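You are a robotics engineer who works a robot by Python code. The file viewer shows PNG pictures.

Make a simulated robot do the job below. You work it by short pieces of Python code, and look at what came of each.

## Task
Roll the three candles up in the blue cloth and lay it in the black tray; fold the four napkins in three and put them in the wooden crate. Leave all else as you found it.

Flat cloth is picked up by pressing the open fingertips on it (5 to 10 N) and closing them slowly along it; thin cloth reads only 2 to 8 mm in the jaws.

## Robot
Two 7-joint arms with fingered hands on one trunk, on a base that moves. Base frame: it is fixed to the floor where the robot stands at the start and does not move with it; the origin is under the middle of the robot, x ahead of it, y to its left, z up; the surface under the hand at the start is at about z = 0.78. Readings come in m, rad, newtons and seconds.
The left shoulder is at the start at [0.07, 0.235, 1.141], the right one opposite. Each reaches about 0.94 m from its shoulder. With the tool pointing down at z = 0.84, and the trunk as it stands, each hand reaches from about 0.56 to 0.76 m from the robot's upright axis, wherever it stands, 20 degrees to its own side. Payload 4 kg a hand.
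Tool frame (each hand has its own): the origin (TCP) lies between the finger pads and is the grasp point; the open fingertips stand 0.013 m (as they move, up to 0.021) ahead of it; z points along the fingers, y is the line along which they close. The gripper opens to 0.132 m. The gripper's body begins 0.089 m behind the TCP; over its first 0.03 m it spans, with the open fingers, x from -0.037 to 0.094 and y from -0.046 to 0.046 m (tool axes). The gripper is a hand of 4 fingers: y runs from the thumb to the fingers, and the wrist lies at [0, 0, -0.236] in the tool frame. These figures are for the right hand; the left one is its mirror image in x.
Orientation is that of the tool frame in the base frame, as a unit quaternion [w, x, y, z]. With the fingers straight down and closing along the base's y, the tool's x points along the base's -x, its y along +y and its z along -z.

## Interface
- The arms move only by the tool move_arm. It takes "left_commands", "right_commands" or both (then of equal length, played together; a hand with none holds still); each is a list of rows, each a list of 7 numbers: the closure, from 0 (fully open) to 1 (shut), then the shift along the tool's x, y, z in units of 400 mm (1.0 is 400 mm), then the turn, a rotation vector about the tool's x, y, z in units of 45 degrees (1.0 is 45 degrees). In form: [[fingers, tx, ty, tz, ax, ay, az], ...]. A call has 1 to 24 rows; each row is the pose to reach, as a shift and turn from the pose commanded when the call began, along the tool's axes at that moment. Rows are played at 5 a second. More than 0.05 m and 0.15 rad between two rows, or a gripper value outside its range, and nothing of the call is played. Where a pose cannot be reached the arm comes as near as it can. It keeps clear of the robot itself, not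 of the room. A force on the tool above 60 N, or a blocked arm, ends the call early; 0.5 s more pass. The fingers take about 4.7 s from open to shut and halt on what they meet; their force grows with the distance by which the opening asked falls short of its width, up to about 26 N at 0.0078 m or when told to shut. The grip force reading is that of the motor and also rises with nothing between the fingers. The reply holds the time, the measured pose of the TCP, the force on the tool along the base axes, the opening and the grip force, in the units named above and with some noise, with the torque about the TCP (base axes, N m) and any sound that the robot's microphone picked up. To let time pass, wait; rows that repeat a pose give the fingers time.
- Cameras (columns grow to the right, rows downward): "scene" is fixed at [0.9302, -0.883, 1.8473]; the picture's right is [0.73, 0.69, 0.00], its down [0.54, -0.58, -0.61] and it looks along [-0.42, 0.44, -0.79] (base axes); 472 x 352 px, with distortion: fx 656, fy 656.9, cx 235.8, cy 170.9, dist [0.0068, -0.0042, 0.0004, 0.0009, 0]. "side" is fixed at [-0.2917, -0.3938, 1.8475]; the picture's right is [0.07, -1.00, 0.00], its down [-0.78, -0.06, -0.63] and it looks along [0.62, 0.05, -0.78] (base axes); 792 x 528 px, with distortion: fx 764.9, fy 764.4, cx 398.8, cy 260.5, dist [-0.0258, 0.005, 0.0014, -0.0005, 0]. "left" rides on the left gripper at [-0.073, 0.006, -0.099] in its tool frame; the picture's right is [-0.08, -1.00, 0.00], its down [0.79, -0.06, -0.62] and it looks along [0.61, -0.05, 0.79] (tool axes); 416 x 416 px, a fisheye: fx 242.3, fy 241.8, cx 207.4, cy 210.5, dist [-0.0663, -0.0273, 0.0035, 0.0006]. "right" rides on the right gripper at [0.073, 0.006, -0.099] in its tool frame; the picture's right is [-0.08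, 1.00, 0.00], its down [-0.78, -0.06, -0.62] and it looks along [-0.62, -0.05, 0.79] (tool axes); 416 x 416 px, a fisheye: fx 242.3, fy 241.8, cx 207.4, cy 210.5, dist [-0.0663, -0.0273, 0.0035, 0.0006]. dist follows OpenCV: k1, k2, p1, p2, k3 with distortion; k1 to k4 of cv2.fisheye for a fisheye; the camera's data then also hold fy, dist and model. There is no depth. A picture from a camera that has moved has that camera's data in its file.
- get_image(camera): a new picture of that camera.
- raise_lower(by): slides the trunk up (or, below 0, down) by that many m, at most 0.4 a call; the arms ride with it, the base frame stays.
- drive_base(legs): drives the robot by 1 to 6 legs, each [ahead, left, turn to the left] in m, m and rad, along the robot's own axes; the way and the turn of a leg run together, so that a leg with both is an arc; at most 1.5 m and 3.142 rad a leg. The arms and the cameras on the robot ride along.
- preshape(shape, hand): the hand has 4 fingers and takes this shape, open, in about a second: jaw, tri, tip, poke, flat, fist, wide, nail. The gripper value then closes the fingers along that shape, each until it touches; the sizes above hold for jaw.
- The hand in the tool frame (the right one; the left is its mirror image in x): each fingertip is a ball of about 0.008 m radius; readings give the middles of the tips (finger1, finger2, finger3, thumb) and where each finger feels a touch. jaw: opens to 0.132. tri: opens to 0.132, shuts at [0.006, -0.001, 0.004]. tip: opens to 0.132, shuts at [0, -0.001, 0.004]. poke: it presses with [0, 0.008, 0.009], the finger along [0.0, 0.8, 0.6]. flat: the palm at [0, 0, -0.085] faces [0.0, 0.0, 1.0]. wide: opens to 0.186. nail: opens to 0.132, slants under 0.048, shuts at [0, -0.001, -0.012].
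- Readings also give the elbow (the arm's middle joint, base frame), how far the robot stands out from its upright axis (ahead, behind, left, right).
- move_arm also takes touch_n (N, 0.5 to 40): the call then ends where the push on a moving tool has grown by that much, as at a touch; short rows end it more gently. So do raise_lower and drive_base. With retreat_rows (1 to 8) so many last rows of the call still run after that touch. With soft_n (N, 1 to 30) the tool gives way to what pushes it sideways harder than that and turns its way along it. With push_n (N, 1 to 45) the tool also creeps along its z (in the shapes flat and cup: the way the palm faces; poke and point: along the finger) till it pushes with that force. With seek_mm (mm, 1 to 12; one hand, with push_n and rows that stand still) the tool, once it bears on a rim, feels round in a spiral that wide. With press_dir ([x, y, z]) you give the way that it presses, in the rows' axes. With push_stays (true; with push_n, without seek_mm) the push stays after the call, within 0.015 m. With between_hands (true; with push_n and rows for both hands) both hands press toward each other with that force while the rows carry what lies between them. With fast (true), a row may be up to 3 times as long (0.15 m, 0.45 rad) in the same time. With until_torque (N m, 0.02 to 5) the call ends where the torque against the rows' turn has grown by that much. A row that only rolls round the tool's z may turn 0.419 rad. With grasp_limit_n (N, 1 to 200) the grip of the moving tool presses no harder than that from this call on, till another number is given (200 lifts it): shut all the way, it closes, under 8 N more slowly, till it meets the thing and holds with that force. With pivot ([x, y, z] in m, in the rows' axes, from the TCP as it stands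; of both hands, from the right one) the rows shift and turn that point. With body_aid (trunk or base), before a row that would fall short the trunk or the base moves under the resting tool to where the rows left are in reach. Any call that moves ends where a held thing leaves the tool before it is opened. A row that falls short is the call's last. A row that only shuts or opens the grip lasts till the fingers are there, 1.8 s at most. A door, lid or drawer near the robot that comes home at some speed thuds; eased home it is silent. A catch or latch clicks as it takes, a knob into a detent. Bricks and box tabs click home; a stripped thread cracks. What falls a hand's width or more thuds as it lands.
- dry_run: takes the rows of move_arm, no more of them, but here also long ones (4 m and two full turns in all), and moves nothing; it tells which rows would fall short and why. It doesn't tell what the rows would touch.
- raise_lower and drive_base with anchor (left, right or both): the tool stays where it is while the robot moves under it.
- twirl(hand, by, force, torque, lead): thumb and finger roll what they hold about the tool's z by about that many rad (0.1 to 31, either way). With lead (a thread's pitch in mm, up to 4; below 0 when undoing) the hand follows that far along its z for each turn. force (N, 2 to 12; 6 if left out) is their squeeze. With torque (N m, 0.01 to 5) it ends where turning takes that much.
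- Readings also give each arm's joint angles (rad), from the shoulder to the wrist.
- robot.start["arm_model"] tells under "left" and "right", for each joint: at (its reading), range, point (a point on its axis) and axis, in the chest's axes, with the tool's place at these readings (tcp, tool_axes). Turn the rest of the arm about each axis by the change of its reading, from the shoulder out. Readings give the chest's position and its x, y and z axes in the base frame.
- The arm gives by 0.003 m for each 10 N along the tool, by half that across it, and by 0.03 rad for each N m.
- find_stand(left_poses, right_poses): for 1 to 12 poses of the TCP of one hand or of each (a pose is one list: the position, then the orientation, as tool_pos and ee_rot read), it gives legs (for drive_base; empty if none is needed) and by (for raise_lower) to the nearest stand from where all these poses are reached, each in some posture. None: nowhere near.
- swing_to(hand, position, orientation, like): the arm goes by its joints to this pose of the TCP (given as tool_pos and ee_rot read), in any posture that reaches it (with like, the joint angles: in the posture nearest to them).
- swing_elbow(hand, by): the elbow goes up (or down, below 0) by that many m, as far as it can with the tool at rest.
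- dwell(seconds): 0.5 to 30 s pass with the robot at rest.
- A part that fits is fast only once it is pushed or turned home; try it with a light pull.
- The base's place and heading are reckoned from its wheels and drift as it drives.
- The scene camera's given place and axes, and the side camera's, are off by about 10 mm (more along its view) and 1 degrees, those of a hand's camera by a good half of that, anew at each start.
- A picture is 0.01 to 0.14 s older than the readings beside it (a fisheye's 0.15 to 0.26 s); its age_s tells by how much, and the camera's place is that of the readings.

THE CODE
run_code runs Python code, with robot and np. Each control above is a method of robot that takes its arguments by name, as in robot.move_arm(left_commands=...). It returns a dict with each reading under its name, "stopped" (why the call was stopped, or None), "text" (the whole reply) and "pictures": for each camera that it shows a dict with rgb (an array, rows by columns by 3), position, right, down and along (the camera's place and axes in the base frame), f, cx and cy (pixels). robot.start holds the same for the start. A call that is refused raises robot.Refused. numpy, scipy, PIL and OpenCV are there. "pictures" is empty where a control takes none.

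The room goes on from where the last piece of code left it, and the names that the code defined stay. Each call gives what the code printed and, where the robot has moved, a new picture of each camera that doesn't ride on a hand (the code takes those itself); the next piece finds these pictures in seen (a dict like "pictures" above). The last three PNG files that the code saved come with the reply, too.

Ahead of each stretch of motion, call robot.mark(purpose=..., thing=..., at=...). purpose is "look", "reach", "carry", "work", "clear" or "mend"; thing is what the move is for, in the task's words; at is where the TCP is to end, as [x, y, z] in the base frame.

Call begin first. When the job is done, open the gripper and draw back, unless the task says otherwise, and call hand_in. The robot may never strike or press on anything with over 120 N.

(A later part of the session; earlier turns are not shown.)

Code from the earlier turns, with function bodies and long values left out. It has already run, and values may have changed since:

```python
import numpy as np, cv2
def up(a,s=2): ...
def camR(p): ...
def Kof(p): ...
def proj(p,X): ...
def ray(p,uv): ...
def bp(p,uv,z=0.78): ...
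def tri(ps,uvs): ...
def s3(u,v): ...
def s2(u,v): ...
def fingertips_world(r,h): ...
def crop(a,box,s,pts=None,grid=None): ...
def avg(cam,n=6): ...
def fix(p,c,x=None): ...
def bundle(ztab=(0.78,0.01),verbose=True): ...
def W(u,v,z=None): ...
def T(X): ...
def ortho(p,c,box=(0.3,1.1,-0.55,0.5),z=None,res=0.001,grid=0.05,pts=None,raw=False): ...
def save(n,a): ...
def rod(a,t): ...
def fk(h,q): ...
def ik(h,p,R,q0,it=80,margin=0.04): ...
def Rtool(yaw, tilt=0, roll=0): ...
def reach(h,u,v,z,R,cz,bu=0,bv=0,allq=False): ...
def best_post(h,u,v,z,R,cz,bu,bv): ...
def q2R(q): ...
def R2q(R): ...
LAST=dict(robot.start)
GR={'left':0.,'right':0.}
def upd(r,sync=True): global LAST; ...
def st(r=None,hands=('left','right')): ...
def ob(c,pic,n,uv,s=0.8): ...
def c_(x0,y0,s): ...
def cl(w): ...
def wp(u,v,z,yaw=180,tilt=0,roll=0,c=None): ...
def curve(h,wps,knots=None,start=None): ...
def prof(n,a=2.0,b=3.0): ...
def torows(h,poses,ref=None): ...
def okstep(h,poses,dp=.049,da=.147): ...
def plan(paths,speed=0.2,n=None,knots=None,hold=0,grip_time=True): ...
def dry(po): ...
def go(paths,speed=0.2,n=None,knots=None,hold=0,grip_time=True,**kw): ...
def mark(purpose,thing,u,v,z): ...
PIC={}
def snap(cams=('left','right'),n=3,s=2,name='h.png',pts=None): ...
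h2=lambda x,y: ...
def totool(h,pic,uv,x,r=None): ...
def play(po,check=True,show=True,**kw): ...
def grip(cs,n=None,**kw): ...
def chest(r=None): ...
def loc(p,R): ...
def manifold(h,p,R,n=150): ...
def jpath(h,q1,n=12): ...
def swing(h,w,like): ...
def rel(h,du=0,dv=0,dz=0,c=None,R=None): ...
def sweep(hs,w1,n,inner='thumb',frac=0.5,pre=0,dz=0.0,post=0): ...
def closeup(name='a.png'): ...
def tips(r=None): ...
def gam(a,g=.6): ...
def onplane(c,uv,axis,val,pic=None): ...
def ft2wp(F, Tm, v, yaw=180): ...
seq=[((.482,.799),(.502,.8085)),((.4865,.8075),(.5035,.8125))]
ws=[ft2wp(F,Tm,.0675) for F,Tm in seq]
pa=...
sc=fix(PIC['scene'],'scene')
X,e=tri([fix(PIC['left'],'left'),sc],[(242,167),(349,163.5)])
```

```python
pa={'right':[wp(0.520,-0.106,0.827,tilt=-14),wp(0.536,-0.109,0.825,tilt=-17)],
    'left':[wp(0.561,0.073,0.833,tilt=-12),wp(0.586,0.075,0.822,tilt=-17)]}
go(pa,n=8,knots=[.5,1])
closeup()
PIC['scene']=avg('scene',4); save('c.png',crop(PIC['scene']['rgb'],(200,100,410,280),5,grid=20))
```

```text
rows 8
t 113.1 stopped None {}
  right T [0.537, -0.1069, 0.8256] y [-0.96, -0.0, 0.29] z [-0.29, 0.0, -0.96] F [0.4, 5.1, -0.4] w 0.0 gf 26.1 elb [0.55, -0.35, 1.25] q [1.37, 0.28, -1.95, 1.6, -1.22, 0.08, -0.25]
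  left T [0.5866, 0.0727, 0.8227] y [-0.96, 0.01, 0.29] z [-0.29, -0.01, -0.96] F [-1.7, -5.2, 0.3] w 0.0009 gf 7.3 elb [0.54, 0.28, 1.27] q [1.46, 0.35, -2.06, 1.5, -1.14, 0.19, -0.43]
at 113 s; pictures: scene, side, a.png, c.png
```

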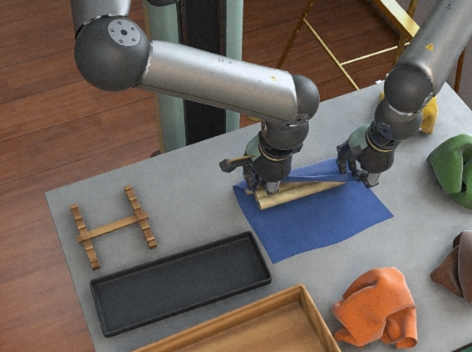

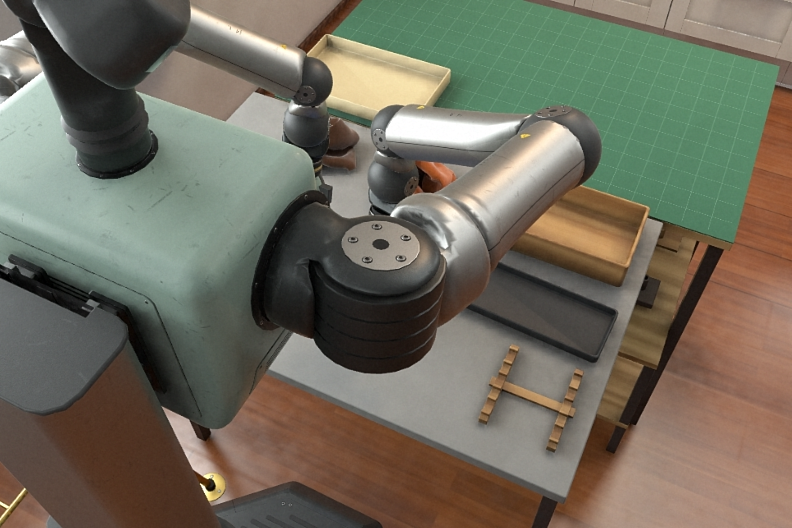

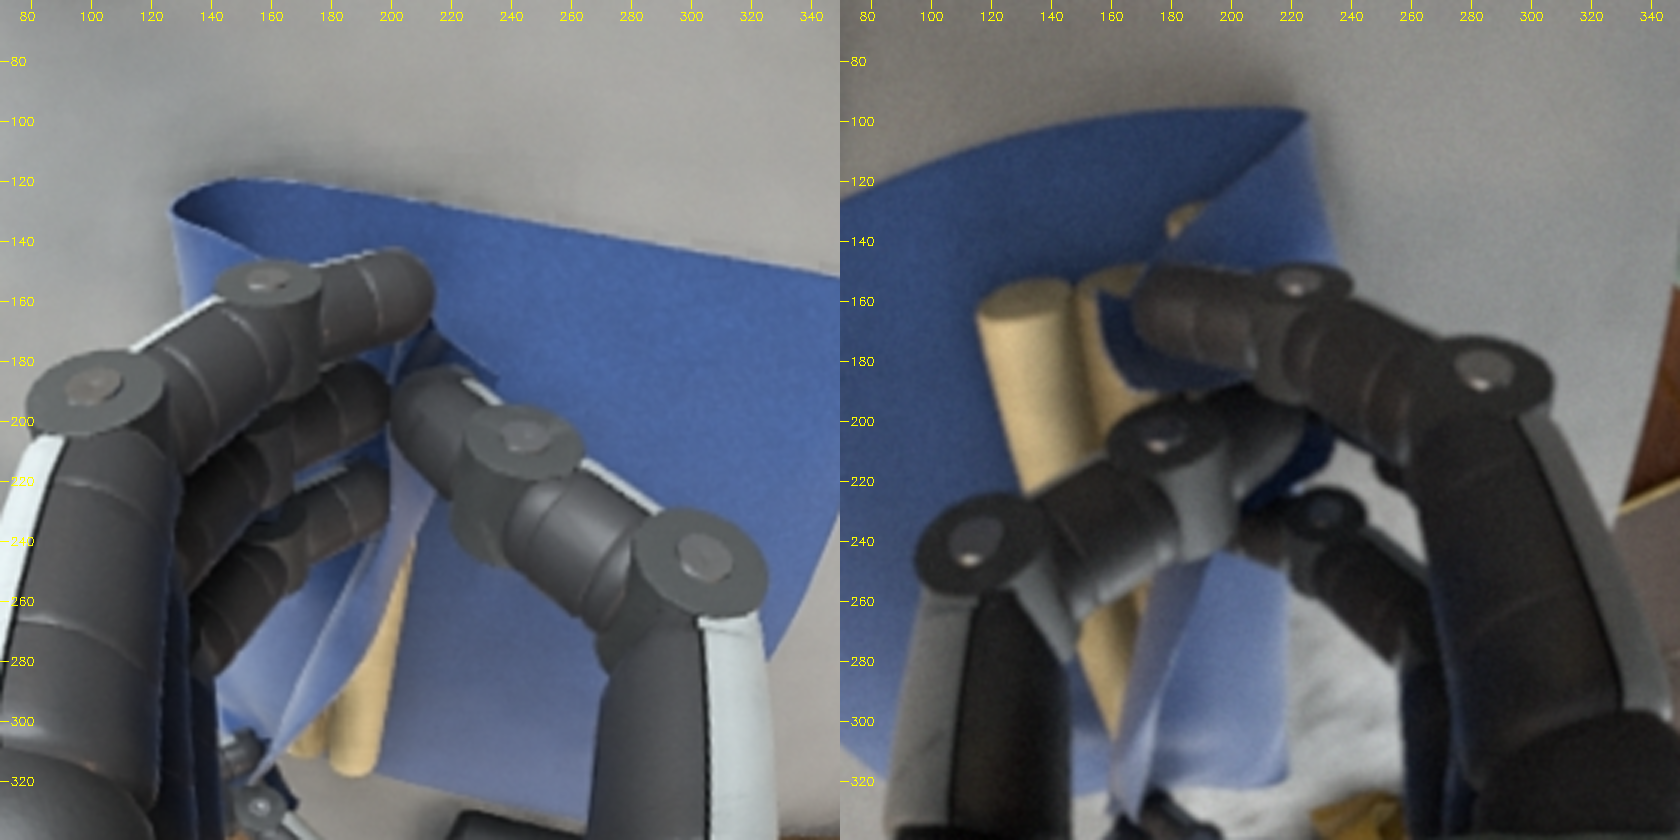

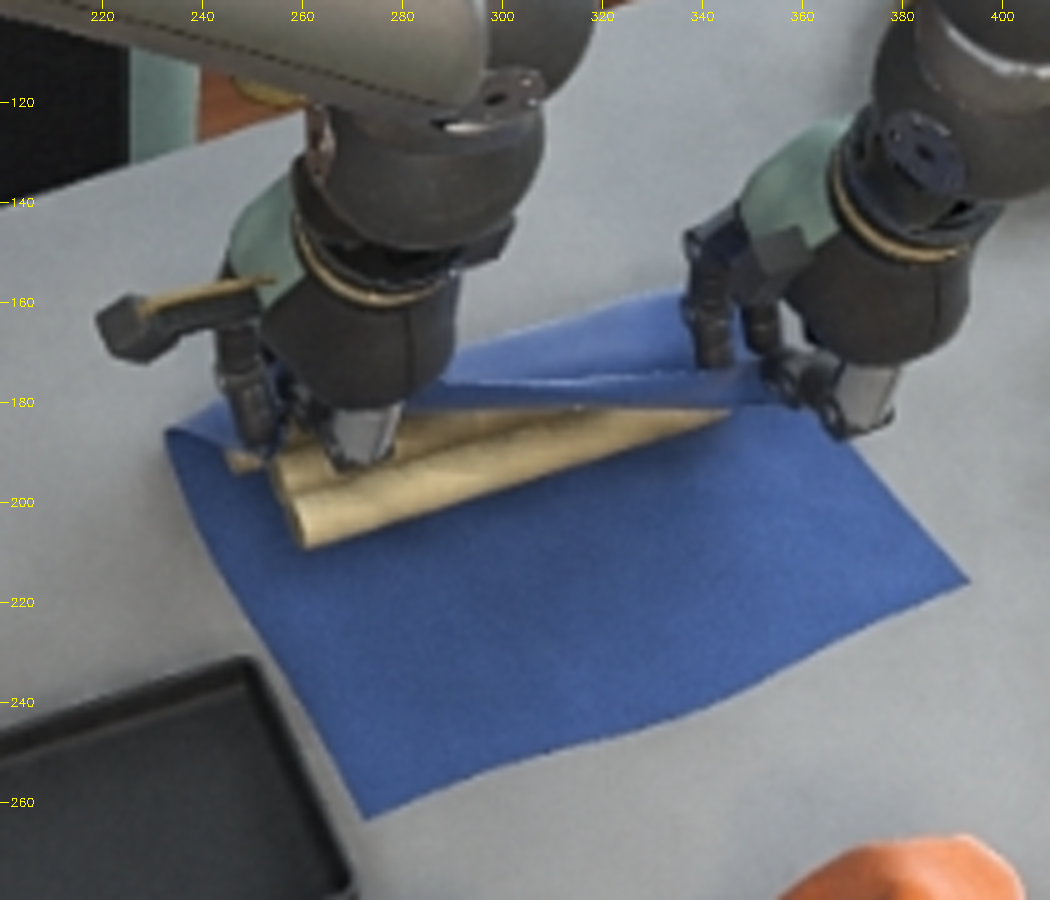

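```python
print('butts',onplane('right',[(186,133),(158,154),(129,159)],'z',.792).round(4))
sc=fix(PIC['scene'],'scene'); print('scene butts',T(bp(sc,[(258.5,204.5),(330,185.5)],.792)).round(4))
print('far corners',T(bp(sc,[(272,263.5),(393.5,215.5)],.781)).round(4))
for z in(.79,.80,.81): print(z,onplane('left',[(127,130),(236,187),(214,166)],'z',z).round(3)[:,:2].tolist(),onplane('right',[(225,98),(156,157),(166,188)],'z',z).round(3)[:,:2].tolist())
snap(n=6,name=None)
save('a.png',np.hstack([gam(crop(PIC['left']['rgb'],(110,100,270,340),5,grid=20)),gam(crop(PIC['right']['rgb'],(100,90,250,330),5,grid=20),.5)]))
save('b.png',ortho(PIC['scene'],'scene',box=(0.42,0.72,-0.2,0.16),z=0.803,res=.0005,grid=.02))
tips()
```

```text
butts [[ 0.5348 -0.1337  0.792 ]
 [ 0.5541 -0.1239  0.792 ]
 [ 0.5726 -0.1255  0.792 ]]
scene butts [[ 0.5668 -0.125   0.792 ]
 [ 0.58    0.0249  0.792 ]]
far corners [[ 0.6888 -0.1526  0.781 ]
 [ 0.6845  0.1101  0.781 ]]
0.79 [[0.516, 0.092], [0.598, 0.064], [0.581, 0.076]] [[0.507, -0.152], [0.556, -0.121], [0.553, -0.097]]
0.8 [[0.523, 0.097], [0.599, 0.071], [0.584, 0.082]] [[0.511, -0.155], [0.556, -0.126], [0.554, -0.103]]
0.81 [[0.531, 0.101], [0.6, 0.077], [0.586, 0.087]] [[0.515, -0.157], [0.556, -0.13], [0.554, -0.109]]
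   tips left [[0.5812, 0.8202], [0.5747, 0.8202], [0.5776, 0.8199], [0.5917, 0.8191]]
   tips right [[0.5448, 0.8242], [0.5188, 0.8225], [0.5421, 0.825], [0.5353, 0.8267]]
at 113 s; pictures: a.png, b.png
```

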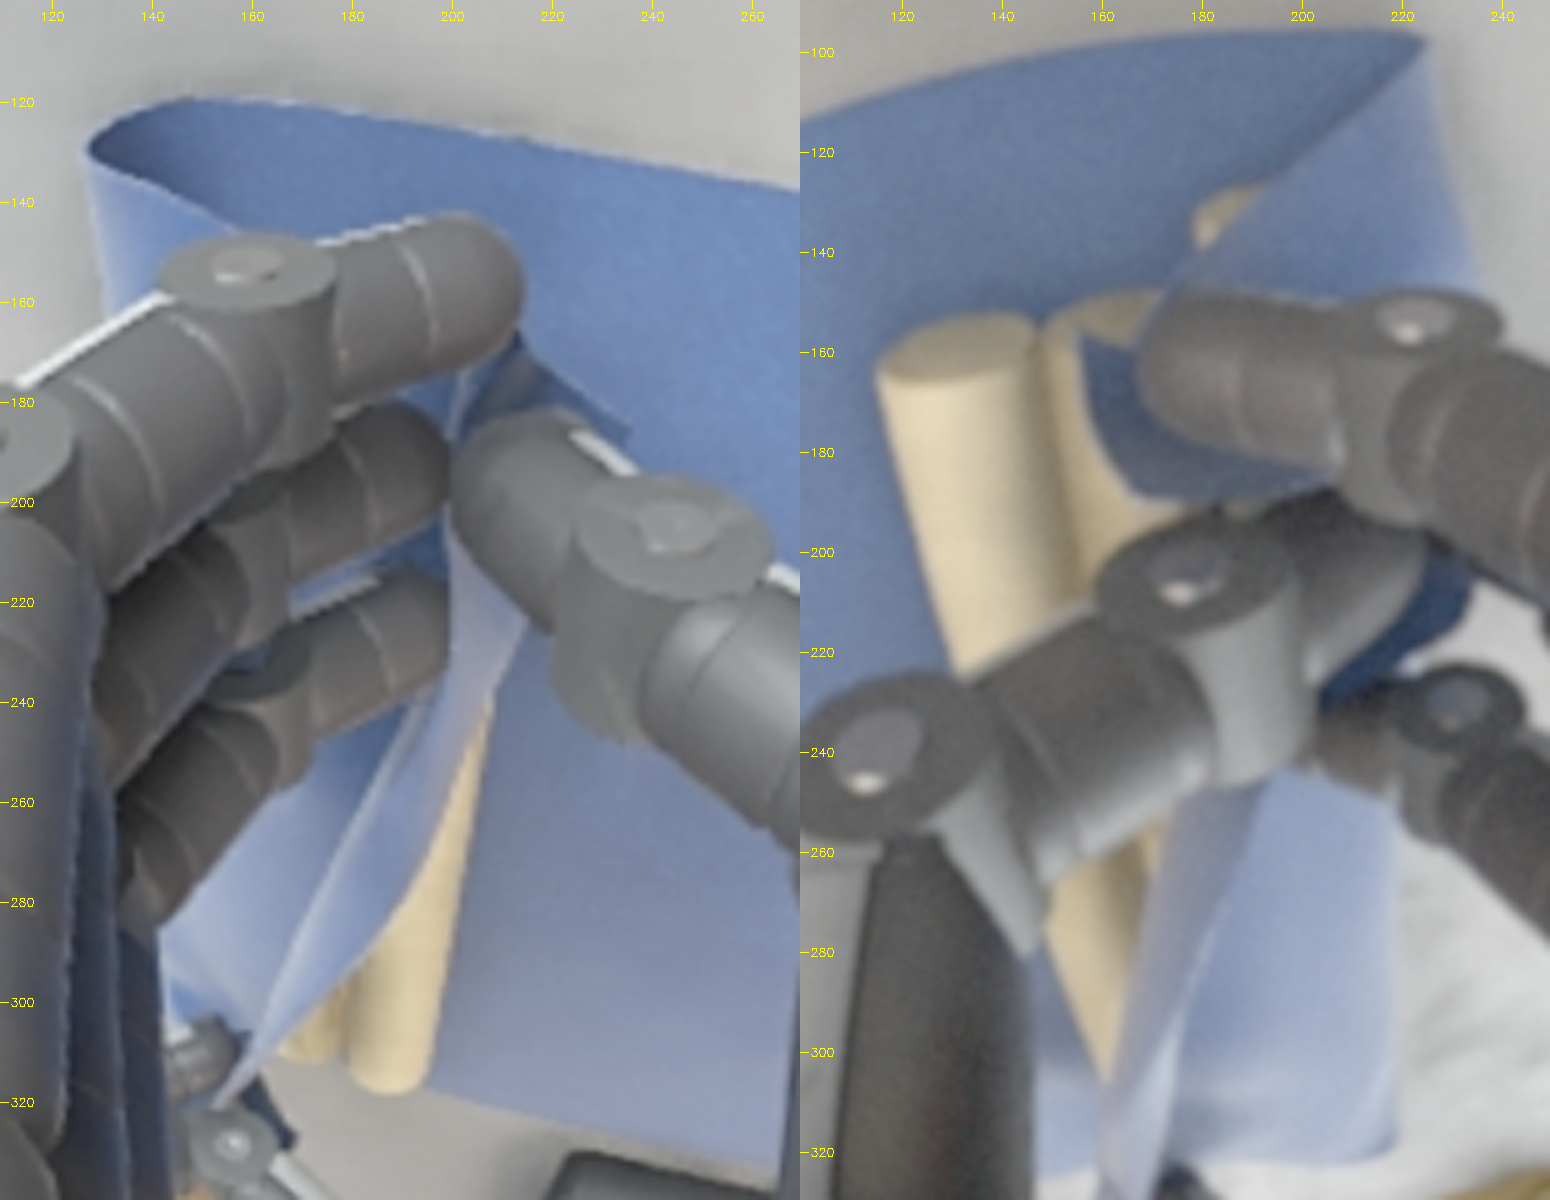

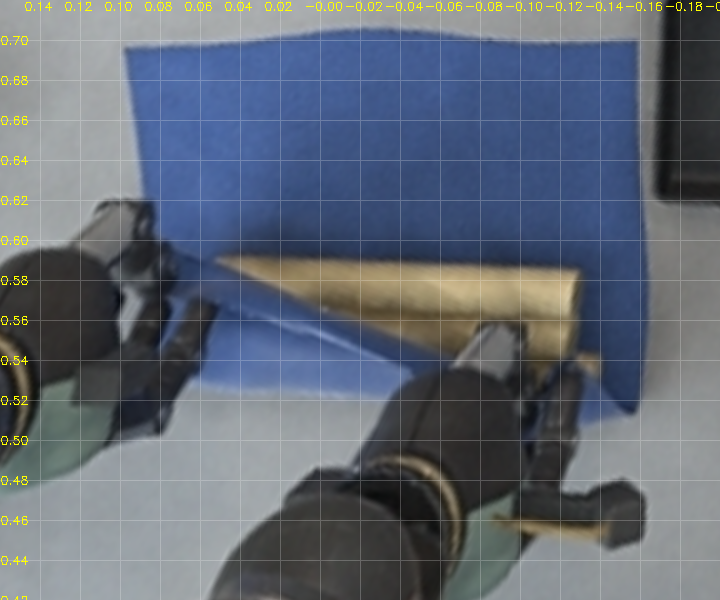

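```python
GR['left']=1.0
mark('work','blue cloth',0.585,-0.107,0.83)
pa={'right':[wp(0.538,-0.104,0.826,tilt=-14,c=cl(.010)),wp(0.549,-0.104,0.829,tilt=0,c=cl(.030))],
    'left':[wp(0.585,0.071,0.824,tilt=-17),wp(0.583,0.070,0.832,tilt=-17)]}
go(pa,n=8,knots=[.4,1])
closeup()
PIC['scene']=avg('scene',4); save('c.png',crop(PIC['scene']['rgb'],(200,100,410,280),5,grid=20))
```

```text
rows 8
t 115.3 stopped None {}
  right T [0.5489, -0.1043, 0.8287] y [-1.0, 0.0, 0.0] z [0.0, 0.0, -1.0] F [-0.2, -0.1, -0.2] w 0.0276 gf 0.1 elb [0.54, -0.36, 1.26] q [1.4, 0.31, -1.97, 1.82, -1.17, -0.28, -0.08]
  left T [0.5831, 0.0701, 0.8318] y [-0.96, 0.0, 0.3] z [-0.3, -0.0, -0.96] F [-0.3, -0.2, -0.2] w 0.0006 gf 6.4 elb [0.54, 0.28, 1.28] q [1.47, 0.35, -2.05, 1.52, -1.16, 0.2, -0.4]
at 116 s; pictures: scene, side, a.png, c.png
```

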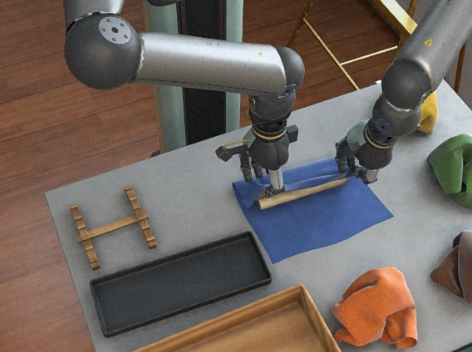

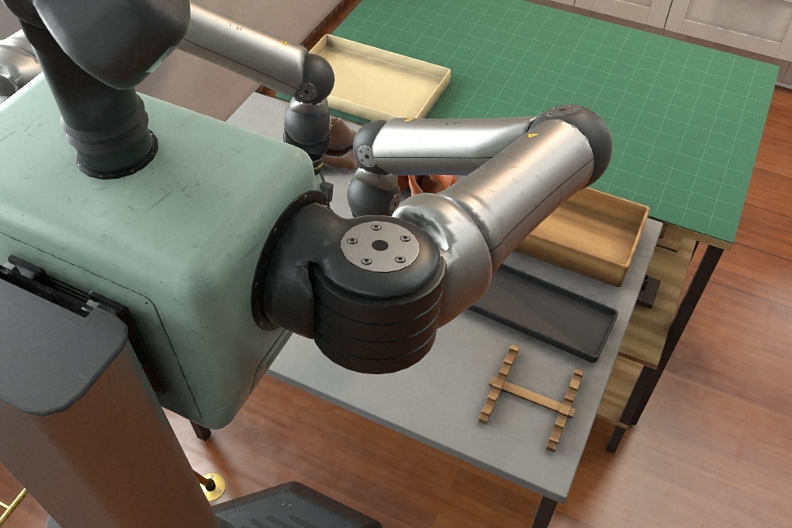

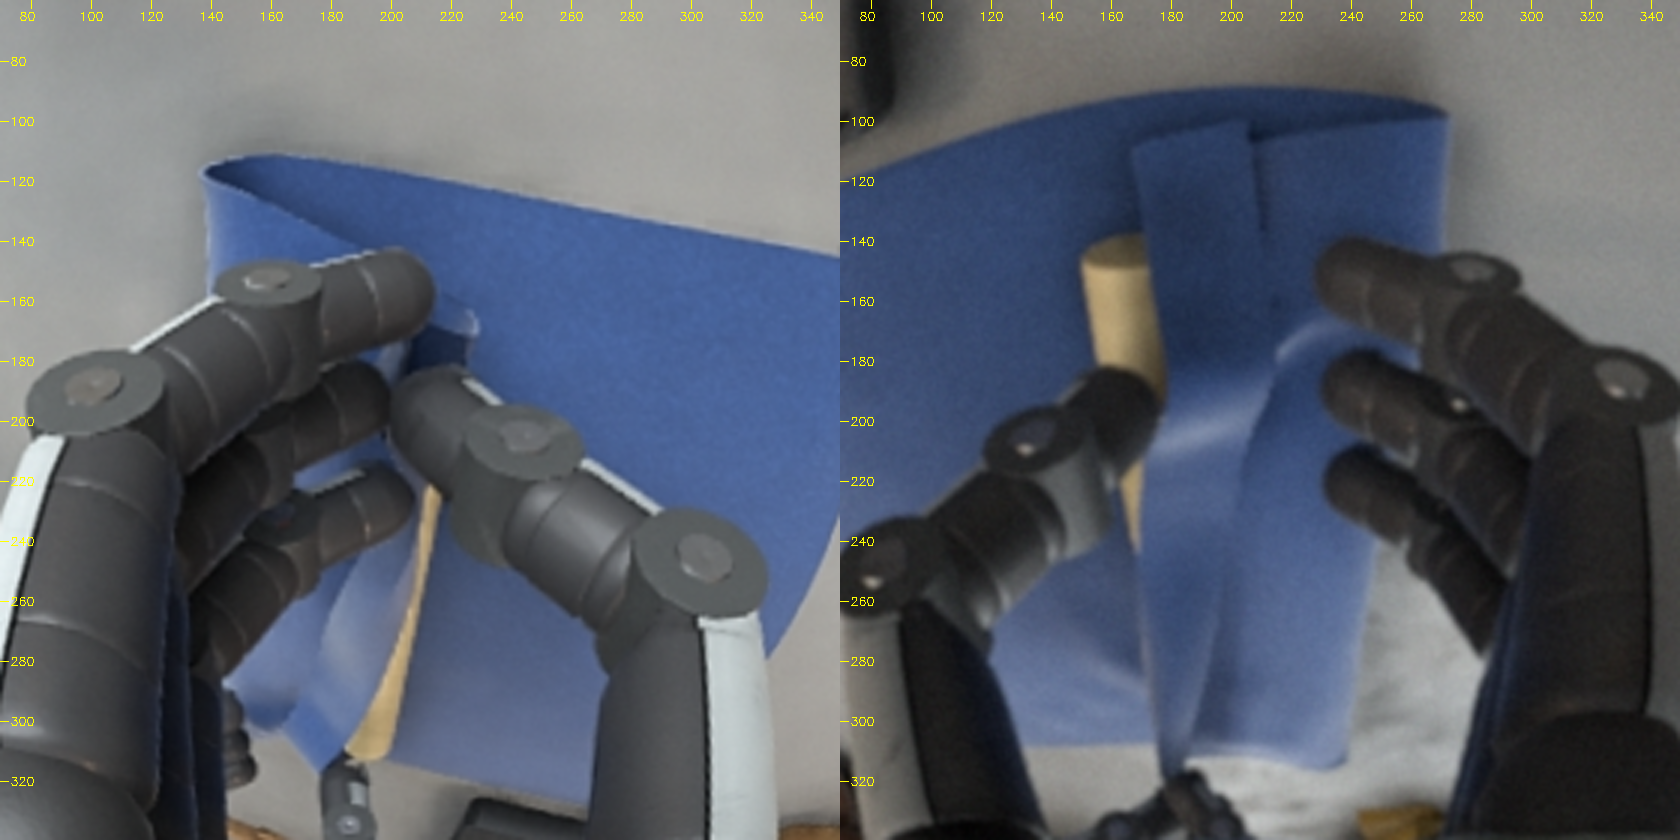

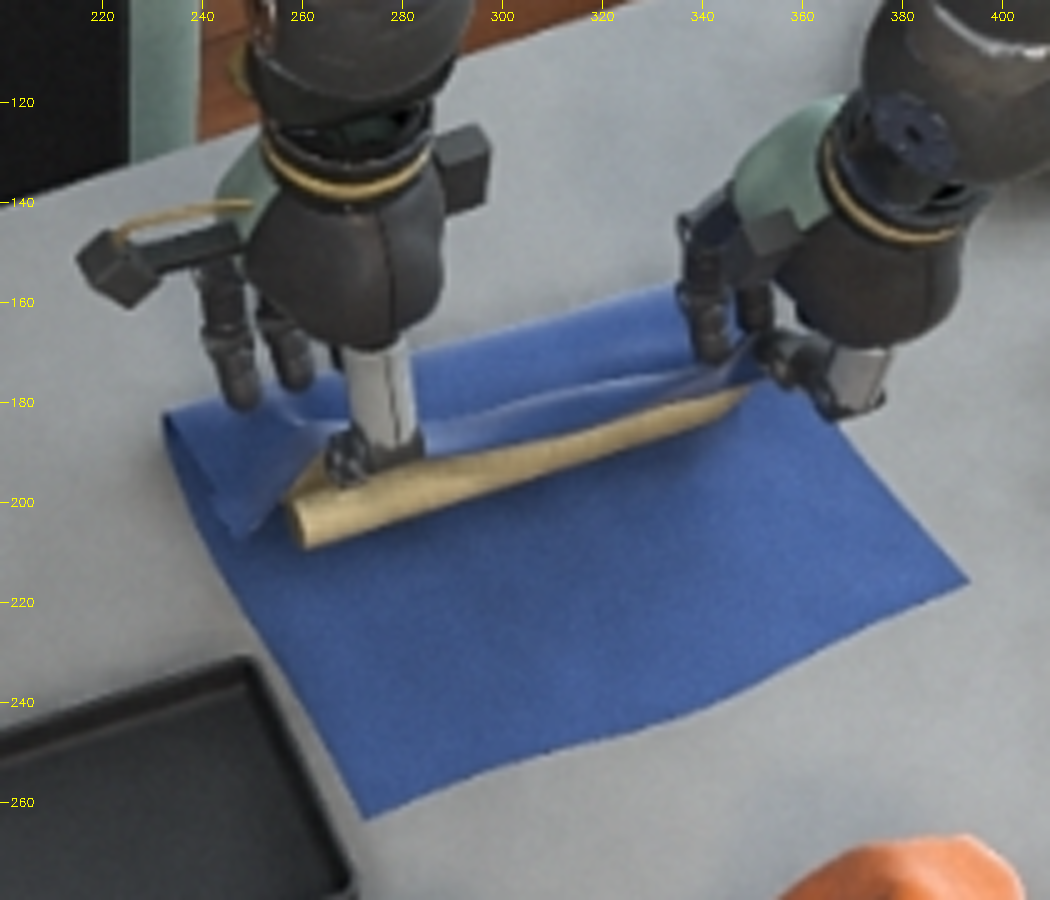

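```python
def thumb_at(u,v,z,w,yaw=180,tilt=0,roll=0):
    R=Rtool(yaw,tilt,roll); return (W(u,v,z)-R@np.array([0,-(w/2+.010),.003]),R,cl(w))
mark('mend','candles',0.585,-0.025,0.81)
pa={'right':[thumb_at(0.585,-0.10,0.838,.028,tilt=-8),thumb_at(0.612,-0.05,0.828,.028,tilt=-25),thumb_at(0.612,-0.025,0.800,.028,tilt=-35)],
    'left':[wp(0.578,0.069,0.855,tilt=-12),wp(0.562,0.066,0.878,tilt=-5),wp(0.550,0.064,0.888,tilt=0)]}
go(pa,n=12,knots=[.25,.65,1])
closeup()
PIC['scene']=avg('scene',4); save('c.png',crop(PIC['scene']['rgb'],(200,100,410,280),5,grid=20))
```

```text
rows 12
t 119.1 stopped None {}
  right T [0.5923, -0.0256, 0.8187] y [-0.82, 0.0, 0.57] z [-0.57, 0.0, -0.82] F [-1.5, 0.2, -0.2] w 0.0282 gf 0.0 elb [0.52, -0.15, 1.23] q [1.34, -0.35, -2.52, 0.58, -1.18, 1.07, -0.58]
  left T [0.5504, 0.0637, 0.8887] y [-1.0, -0.0, 0.0] z [0.0, 0.0, -1.0] F [0.0, 0.0, -0.4] w 0.0006 gf 7.4 elb [0.53, 0.32, 1.32] q [1.57, 0.48, -2.0, 2.02, -1.18, -0.19, -0.06]
at 119 s; pictures: scene, side, a.png, c.png
```

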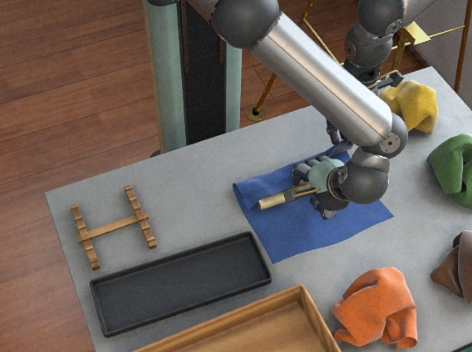

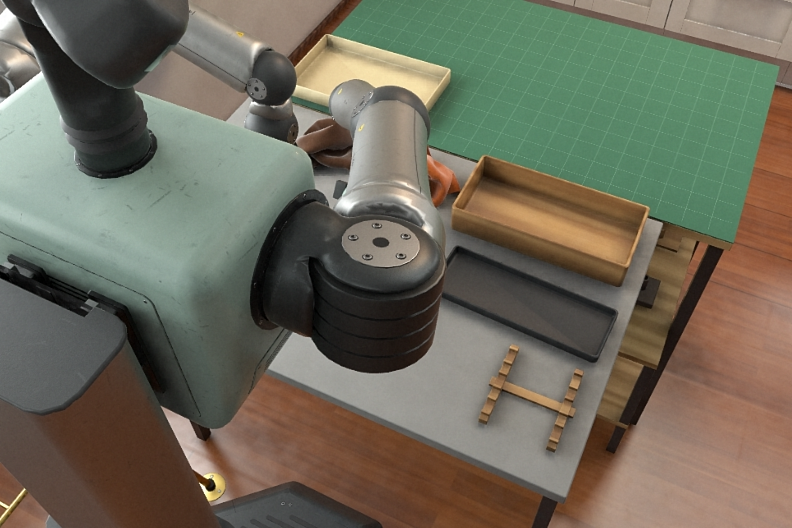

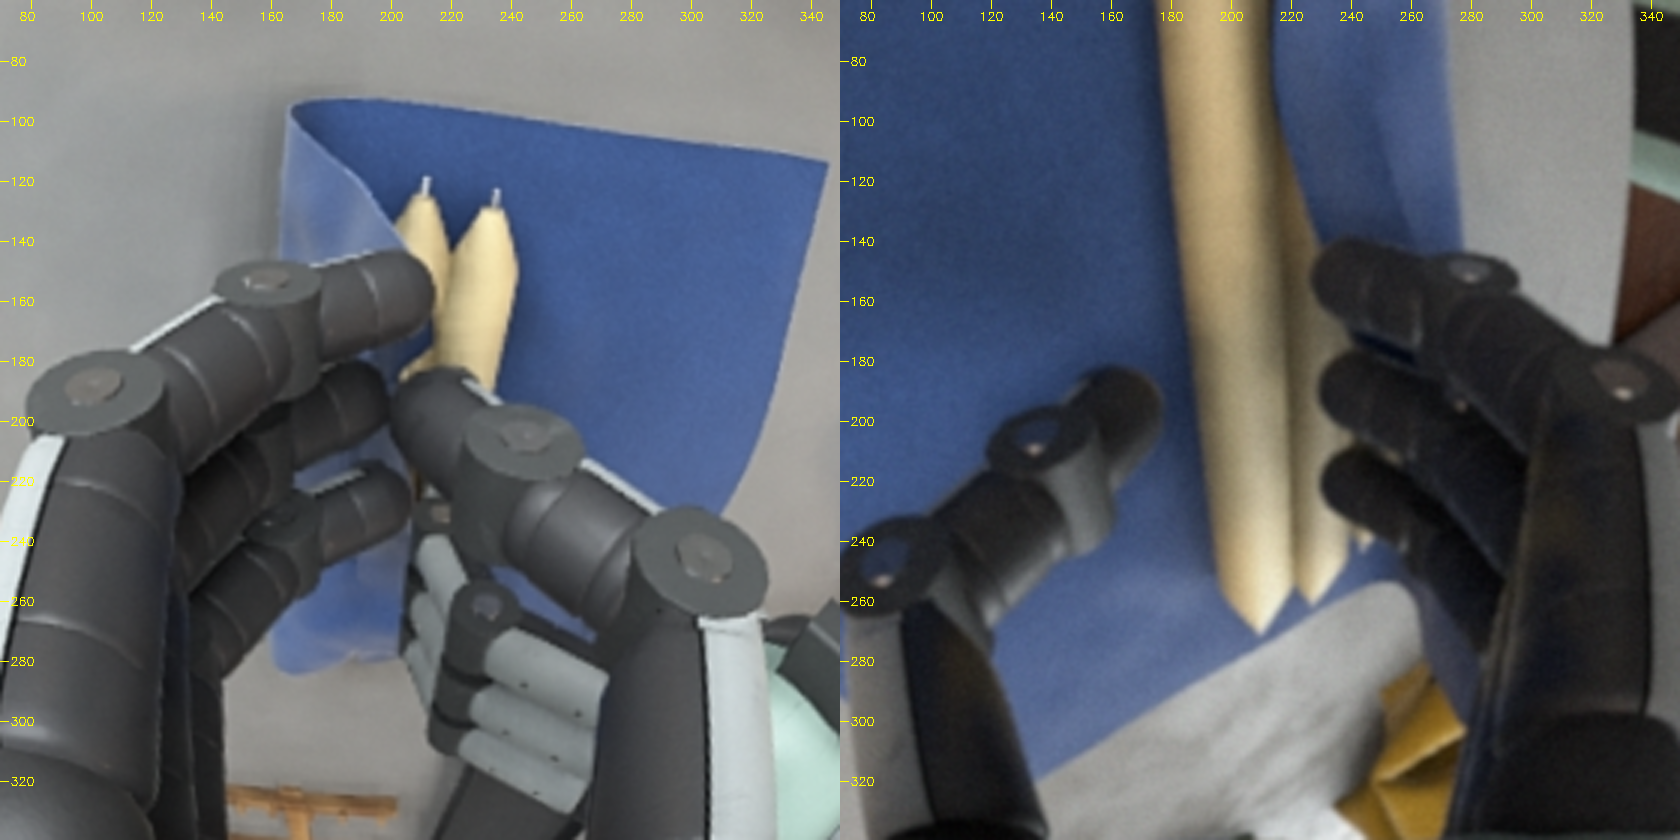

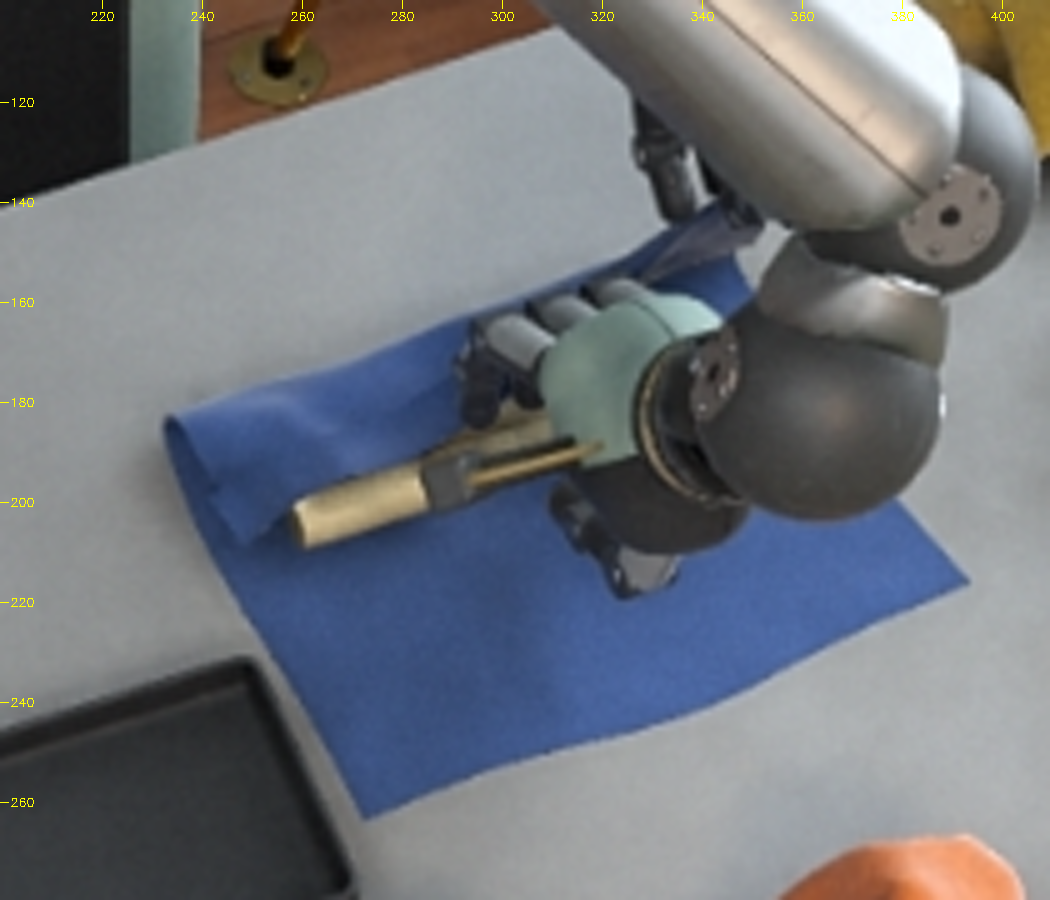

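```python
pa={'right':[thumb_at(0.602,-0.025,0.7938,.028,tilt=-35),thumb_at(0.580,-0.025,0.7935,.028,tilt=-35),thumb_at(0.556,-0.025,0.7935,.028,tilt=-35)],
    'left':[wp(0.541,0.064,0.884),wp(0.518,0.064,0.870),wp(0.495,0.064,0.853)]}
go(pa,n=14,knots=[.2,.6,1])
closeup()
PIC['scene']=avg('scene',4); save('c.png',crop(PIC['scene']['rgb'],(200,100,410,280),5,grid=20))
```

```text
rows 14
t 122.8 stopped None {}
  right T [0.5364, -0.0264, 0.8121] y [-0.82, 0.0, 0.57] z [-0.57, 0.01, -0.82] F [-1.6, 0.1, -0.2] w 0.0282 gf 0.1 elb [0.54, -0.21, 1.24] q [1.35, -0.14, -2.18, 0.98, -1.2, 0.68, -0.43]
  left T [0.4949, 0.0641, 0.8531] y [-1.0, -0.0, 0.0] z [-0.0, -0.0, -1.0] F [-0.2, -0.2, -0.1] w 0.0006 gf 7.0 elb [0.53, 0.32, 1.28] q [1.48, 0.47, -2.06, 2.12, -1.15, -0.34, 0.03]
at 123 s; pictures: scene, side, a.png, c.png
```

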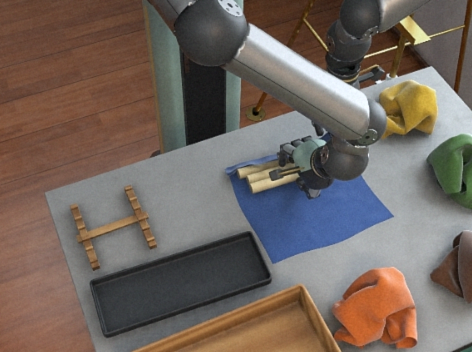

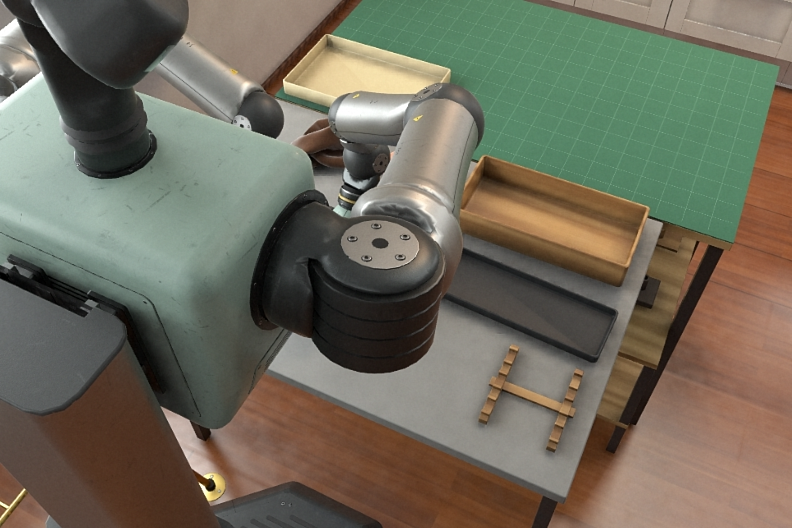

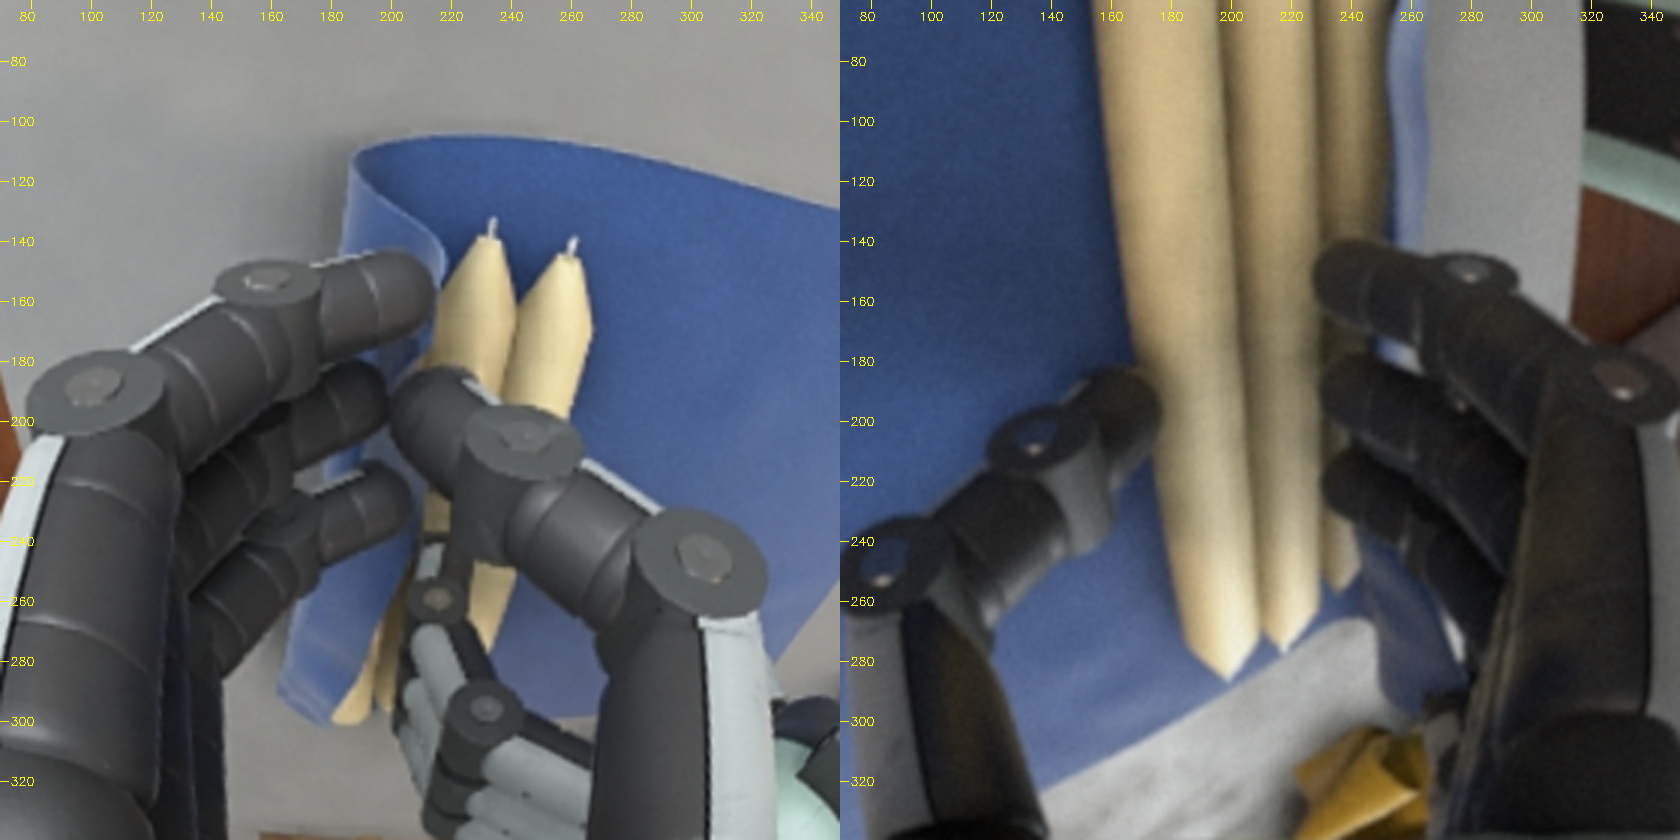

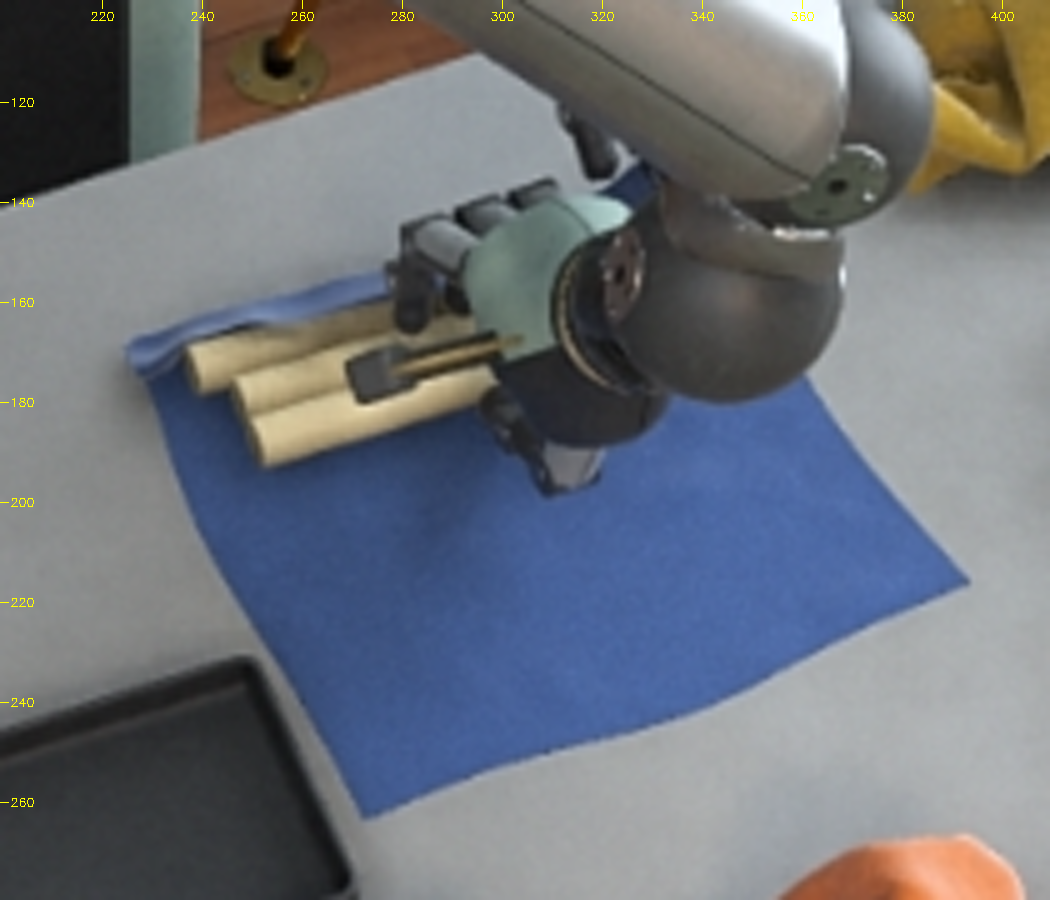

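```python
mark('reach','blue cloth',0.475,-0.115,0.845)
go({'right':[thumb_at(0.562,-0.028,0.815,.028,tilt=-30),wp(0.52,-0.075,0.85,tilt=-12,c=cl(.03)),wp(0.478,-0.115,0.848,c=cl(.03))]},n=10,knots=[.2,.6,1])
closeup()
save('a.png',np.hstack([gam(crop(PIC['left']['rgb'],(130,90,290,330),5,grid=20)),gam(crop(PIC['right']['rgb'],(110,80,280,320),5,grid=20),.5)]))
PIC['scene']=avg('scene',8); save('c.png',gam(crop(PIC['scene']['rgb'],(210,110,360,210),8,grid=10),.7))
```

```text
rows 10
t 125.9 stopped None {}
  right T [0.4756, -0.116, 0.8491] y [-1.0, 0.01, -0.0] z [0.01, 0.0, -1.0] F [-0.2, 0.1, -0.2] w 0.0298 gf 0.0 elb [0.55, -0.36, 1.28] q [1.49, 0.29, -2.09, 2.1, -1.13, -0.34, 0.18]
at 126 s; pictures: scene, side, a.png, c.png
```

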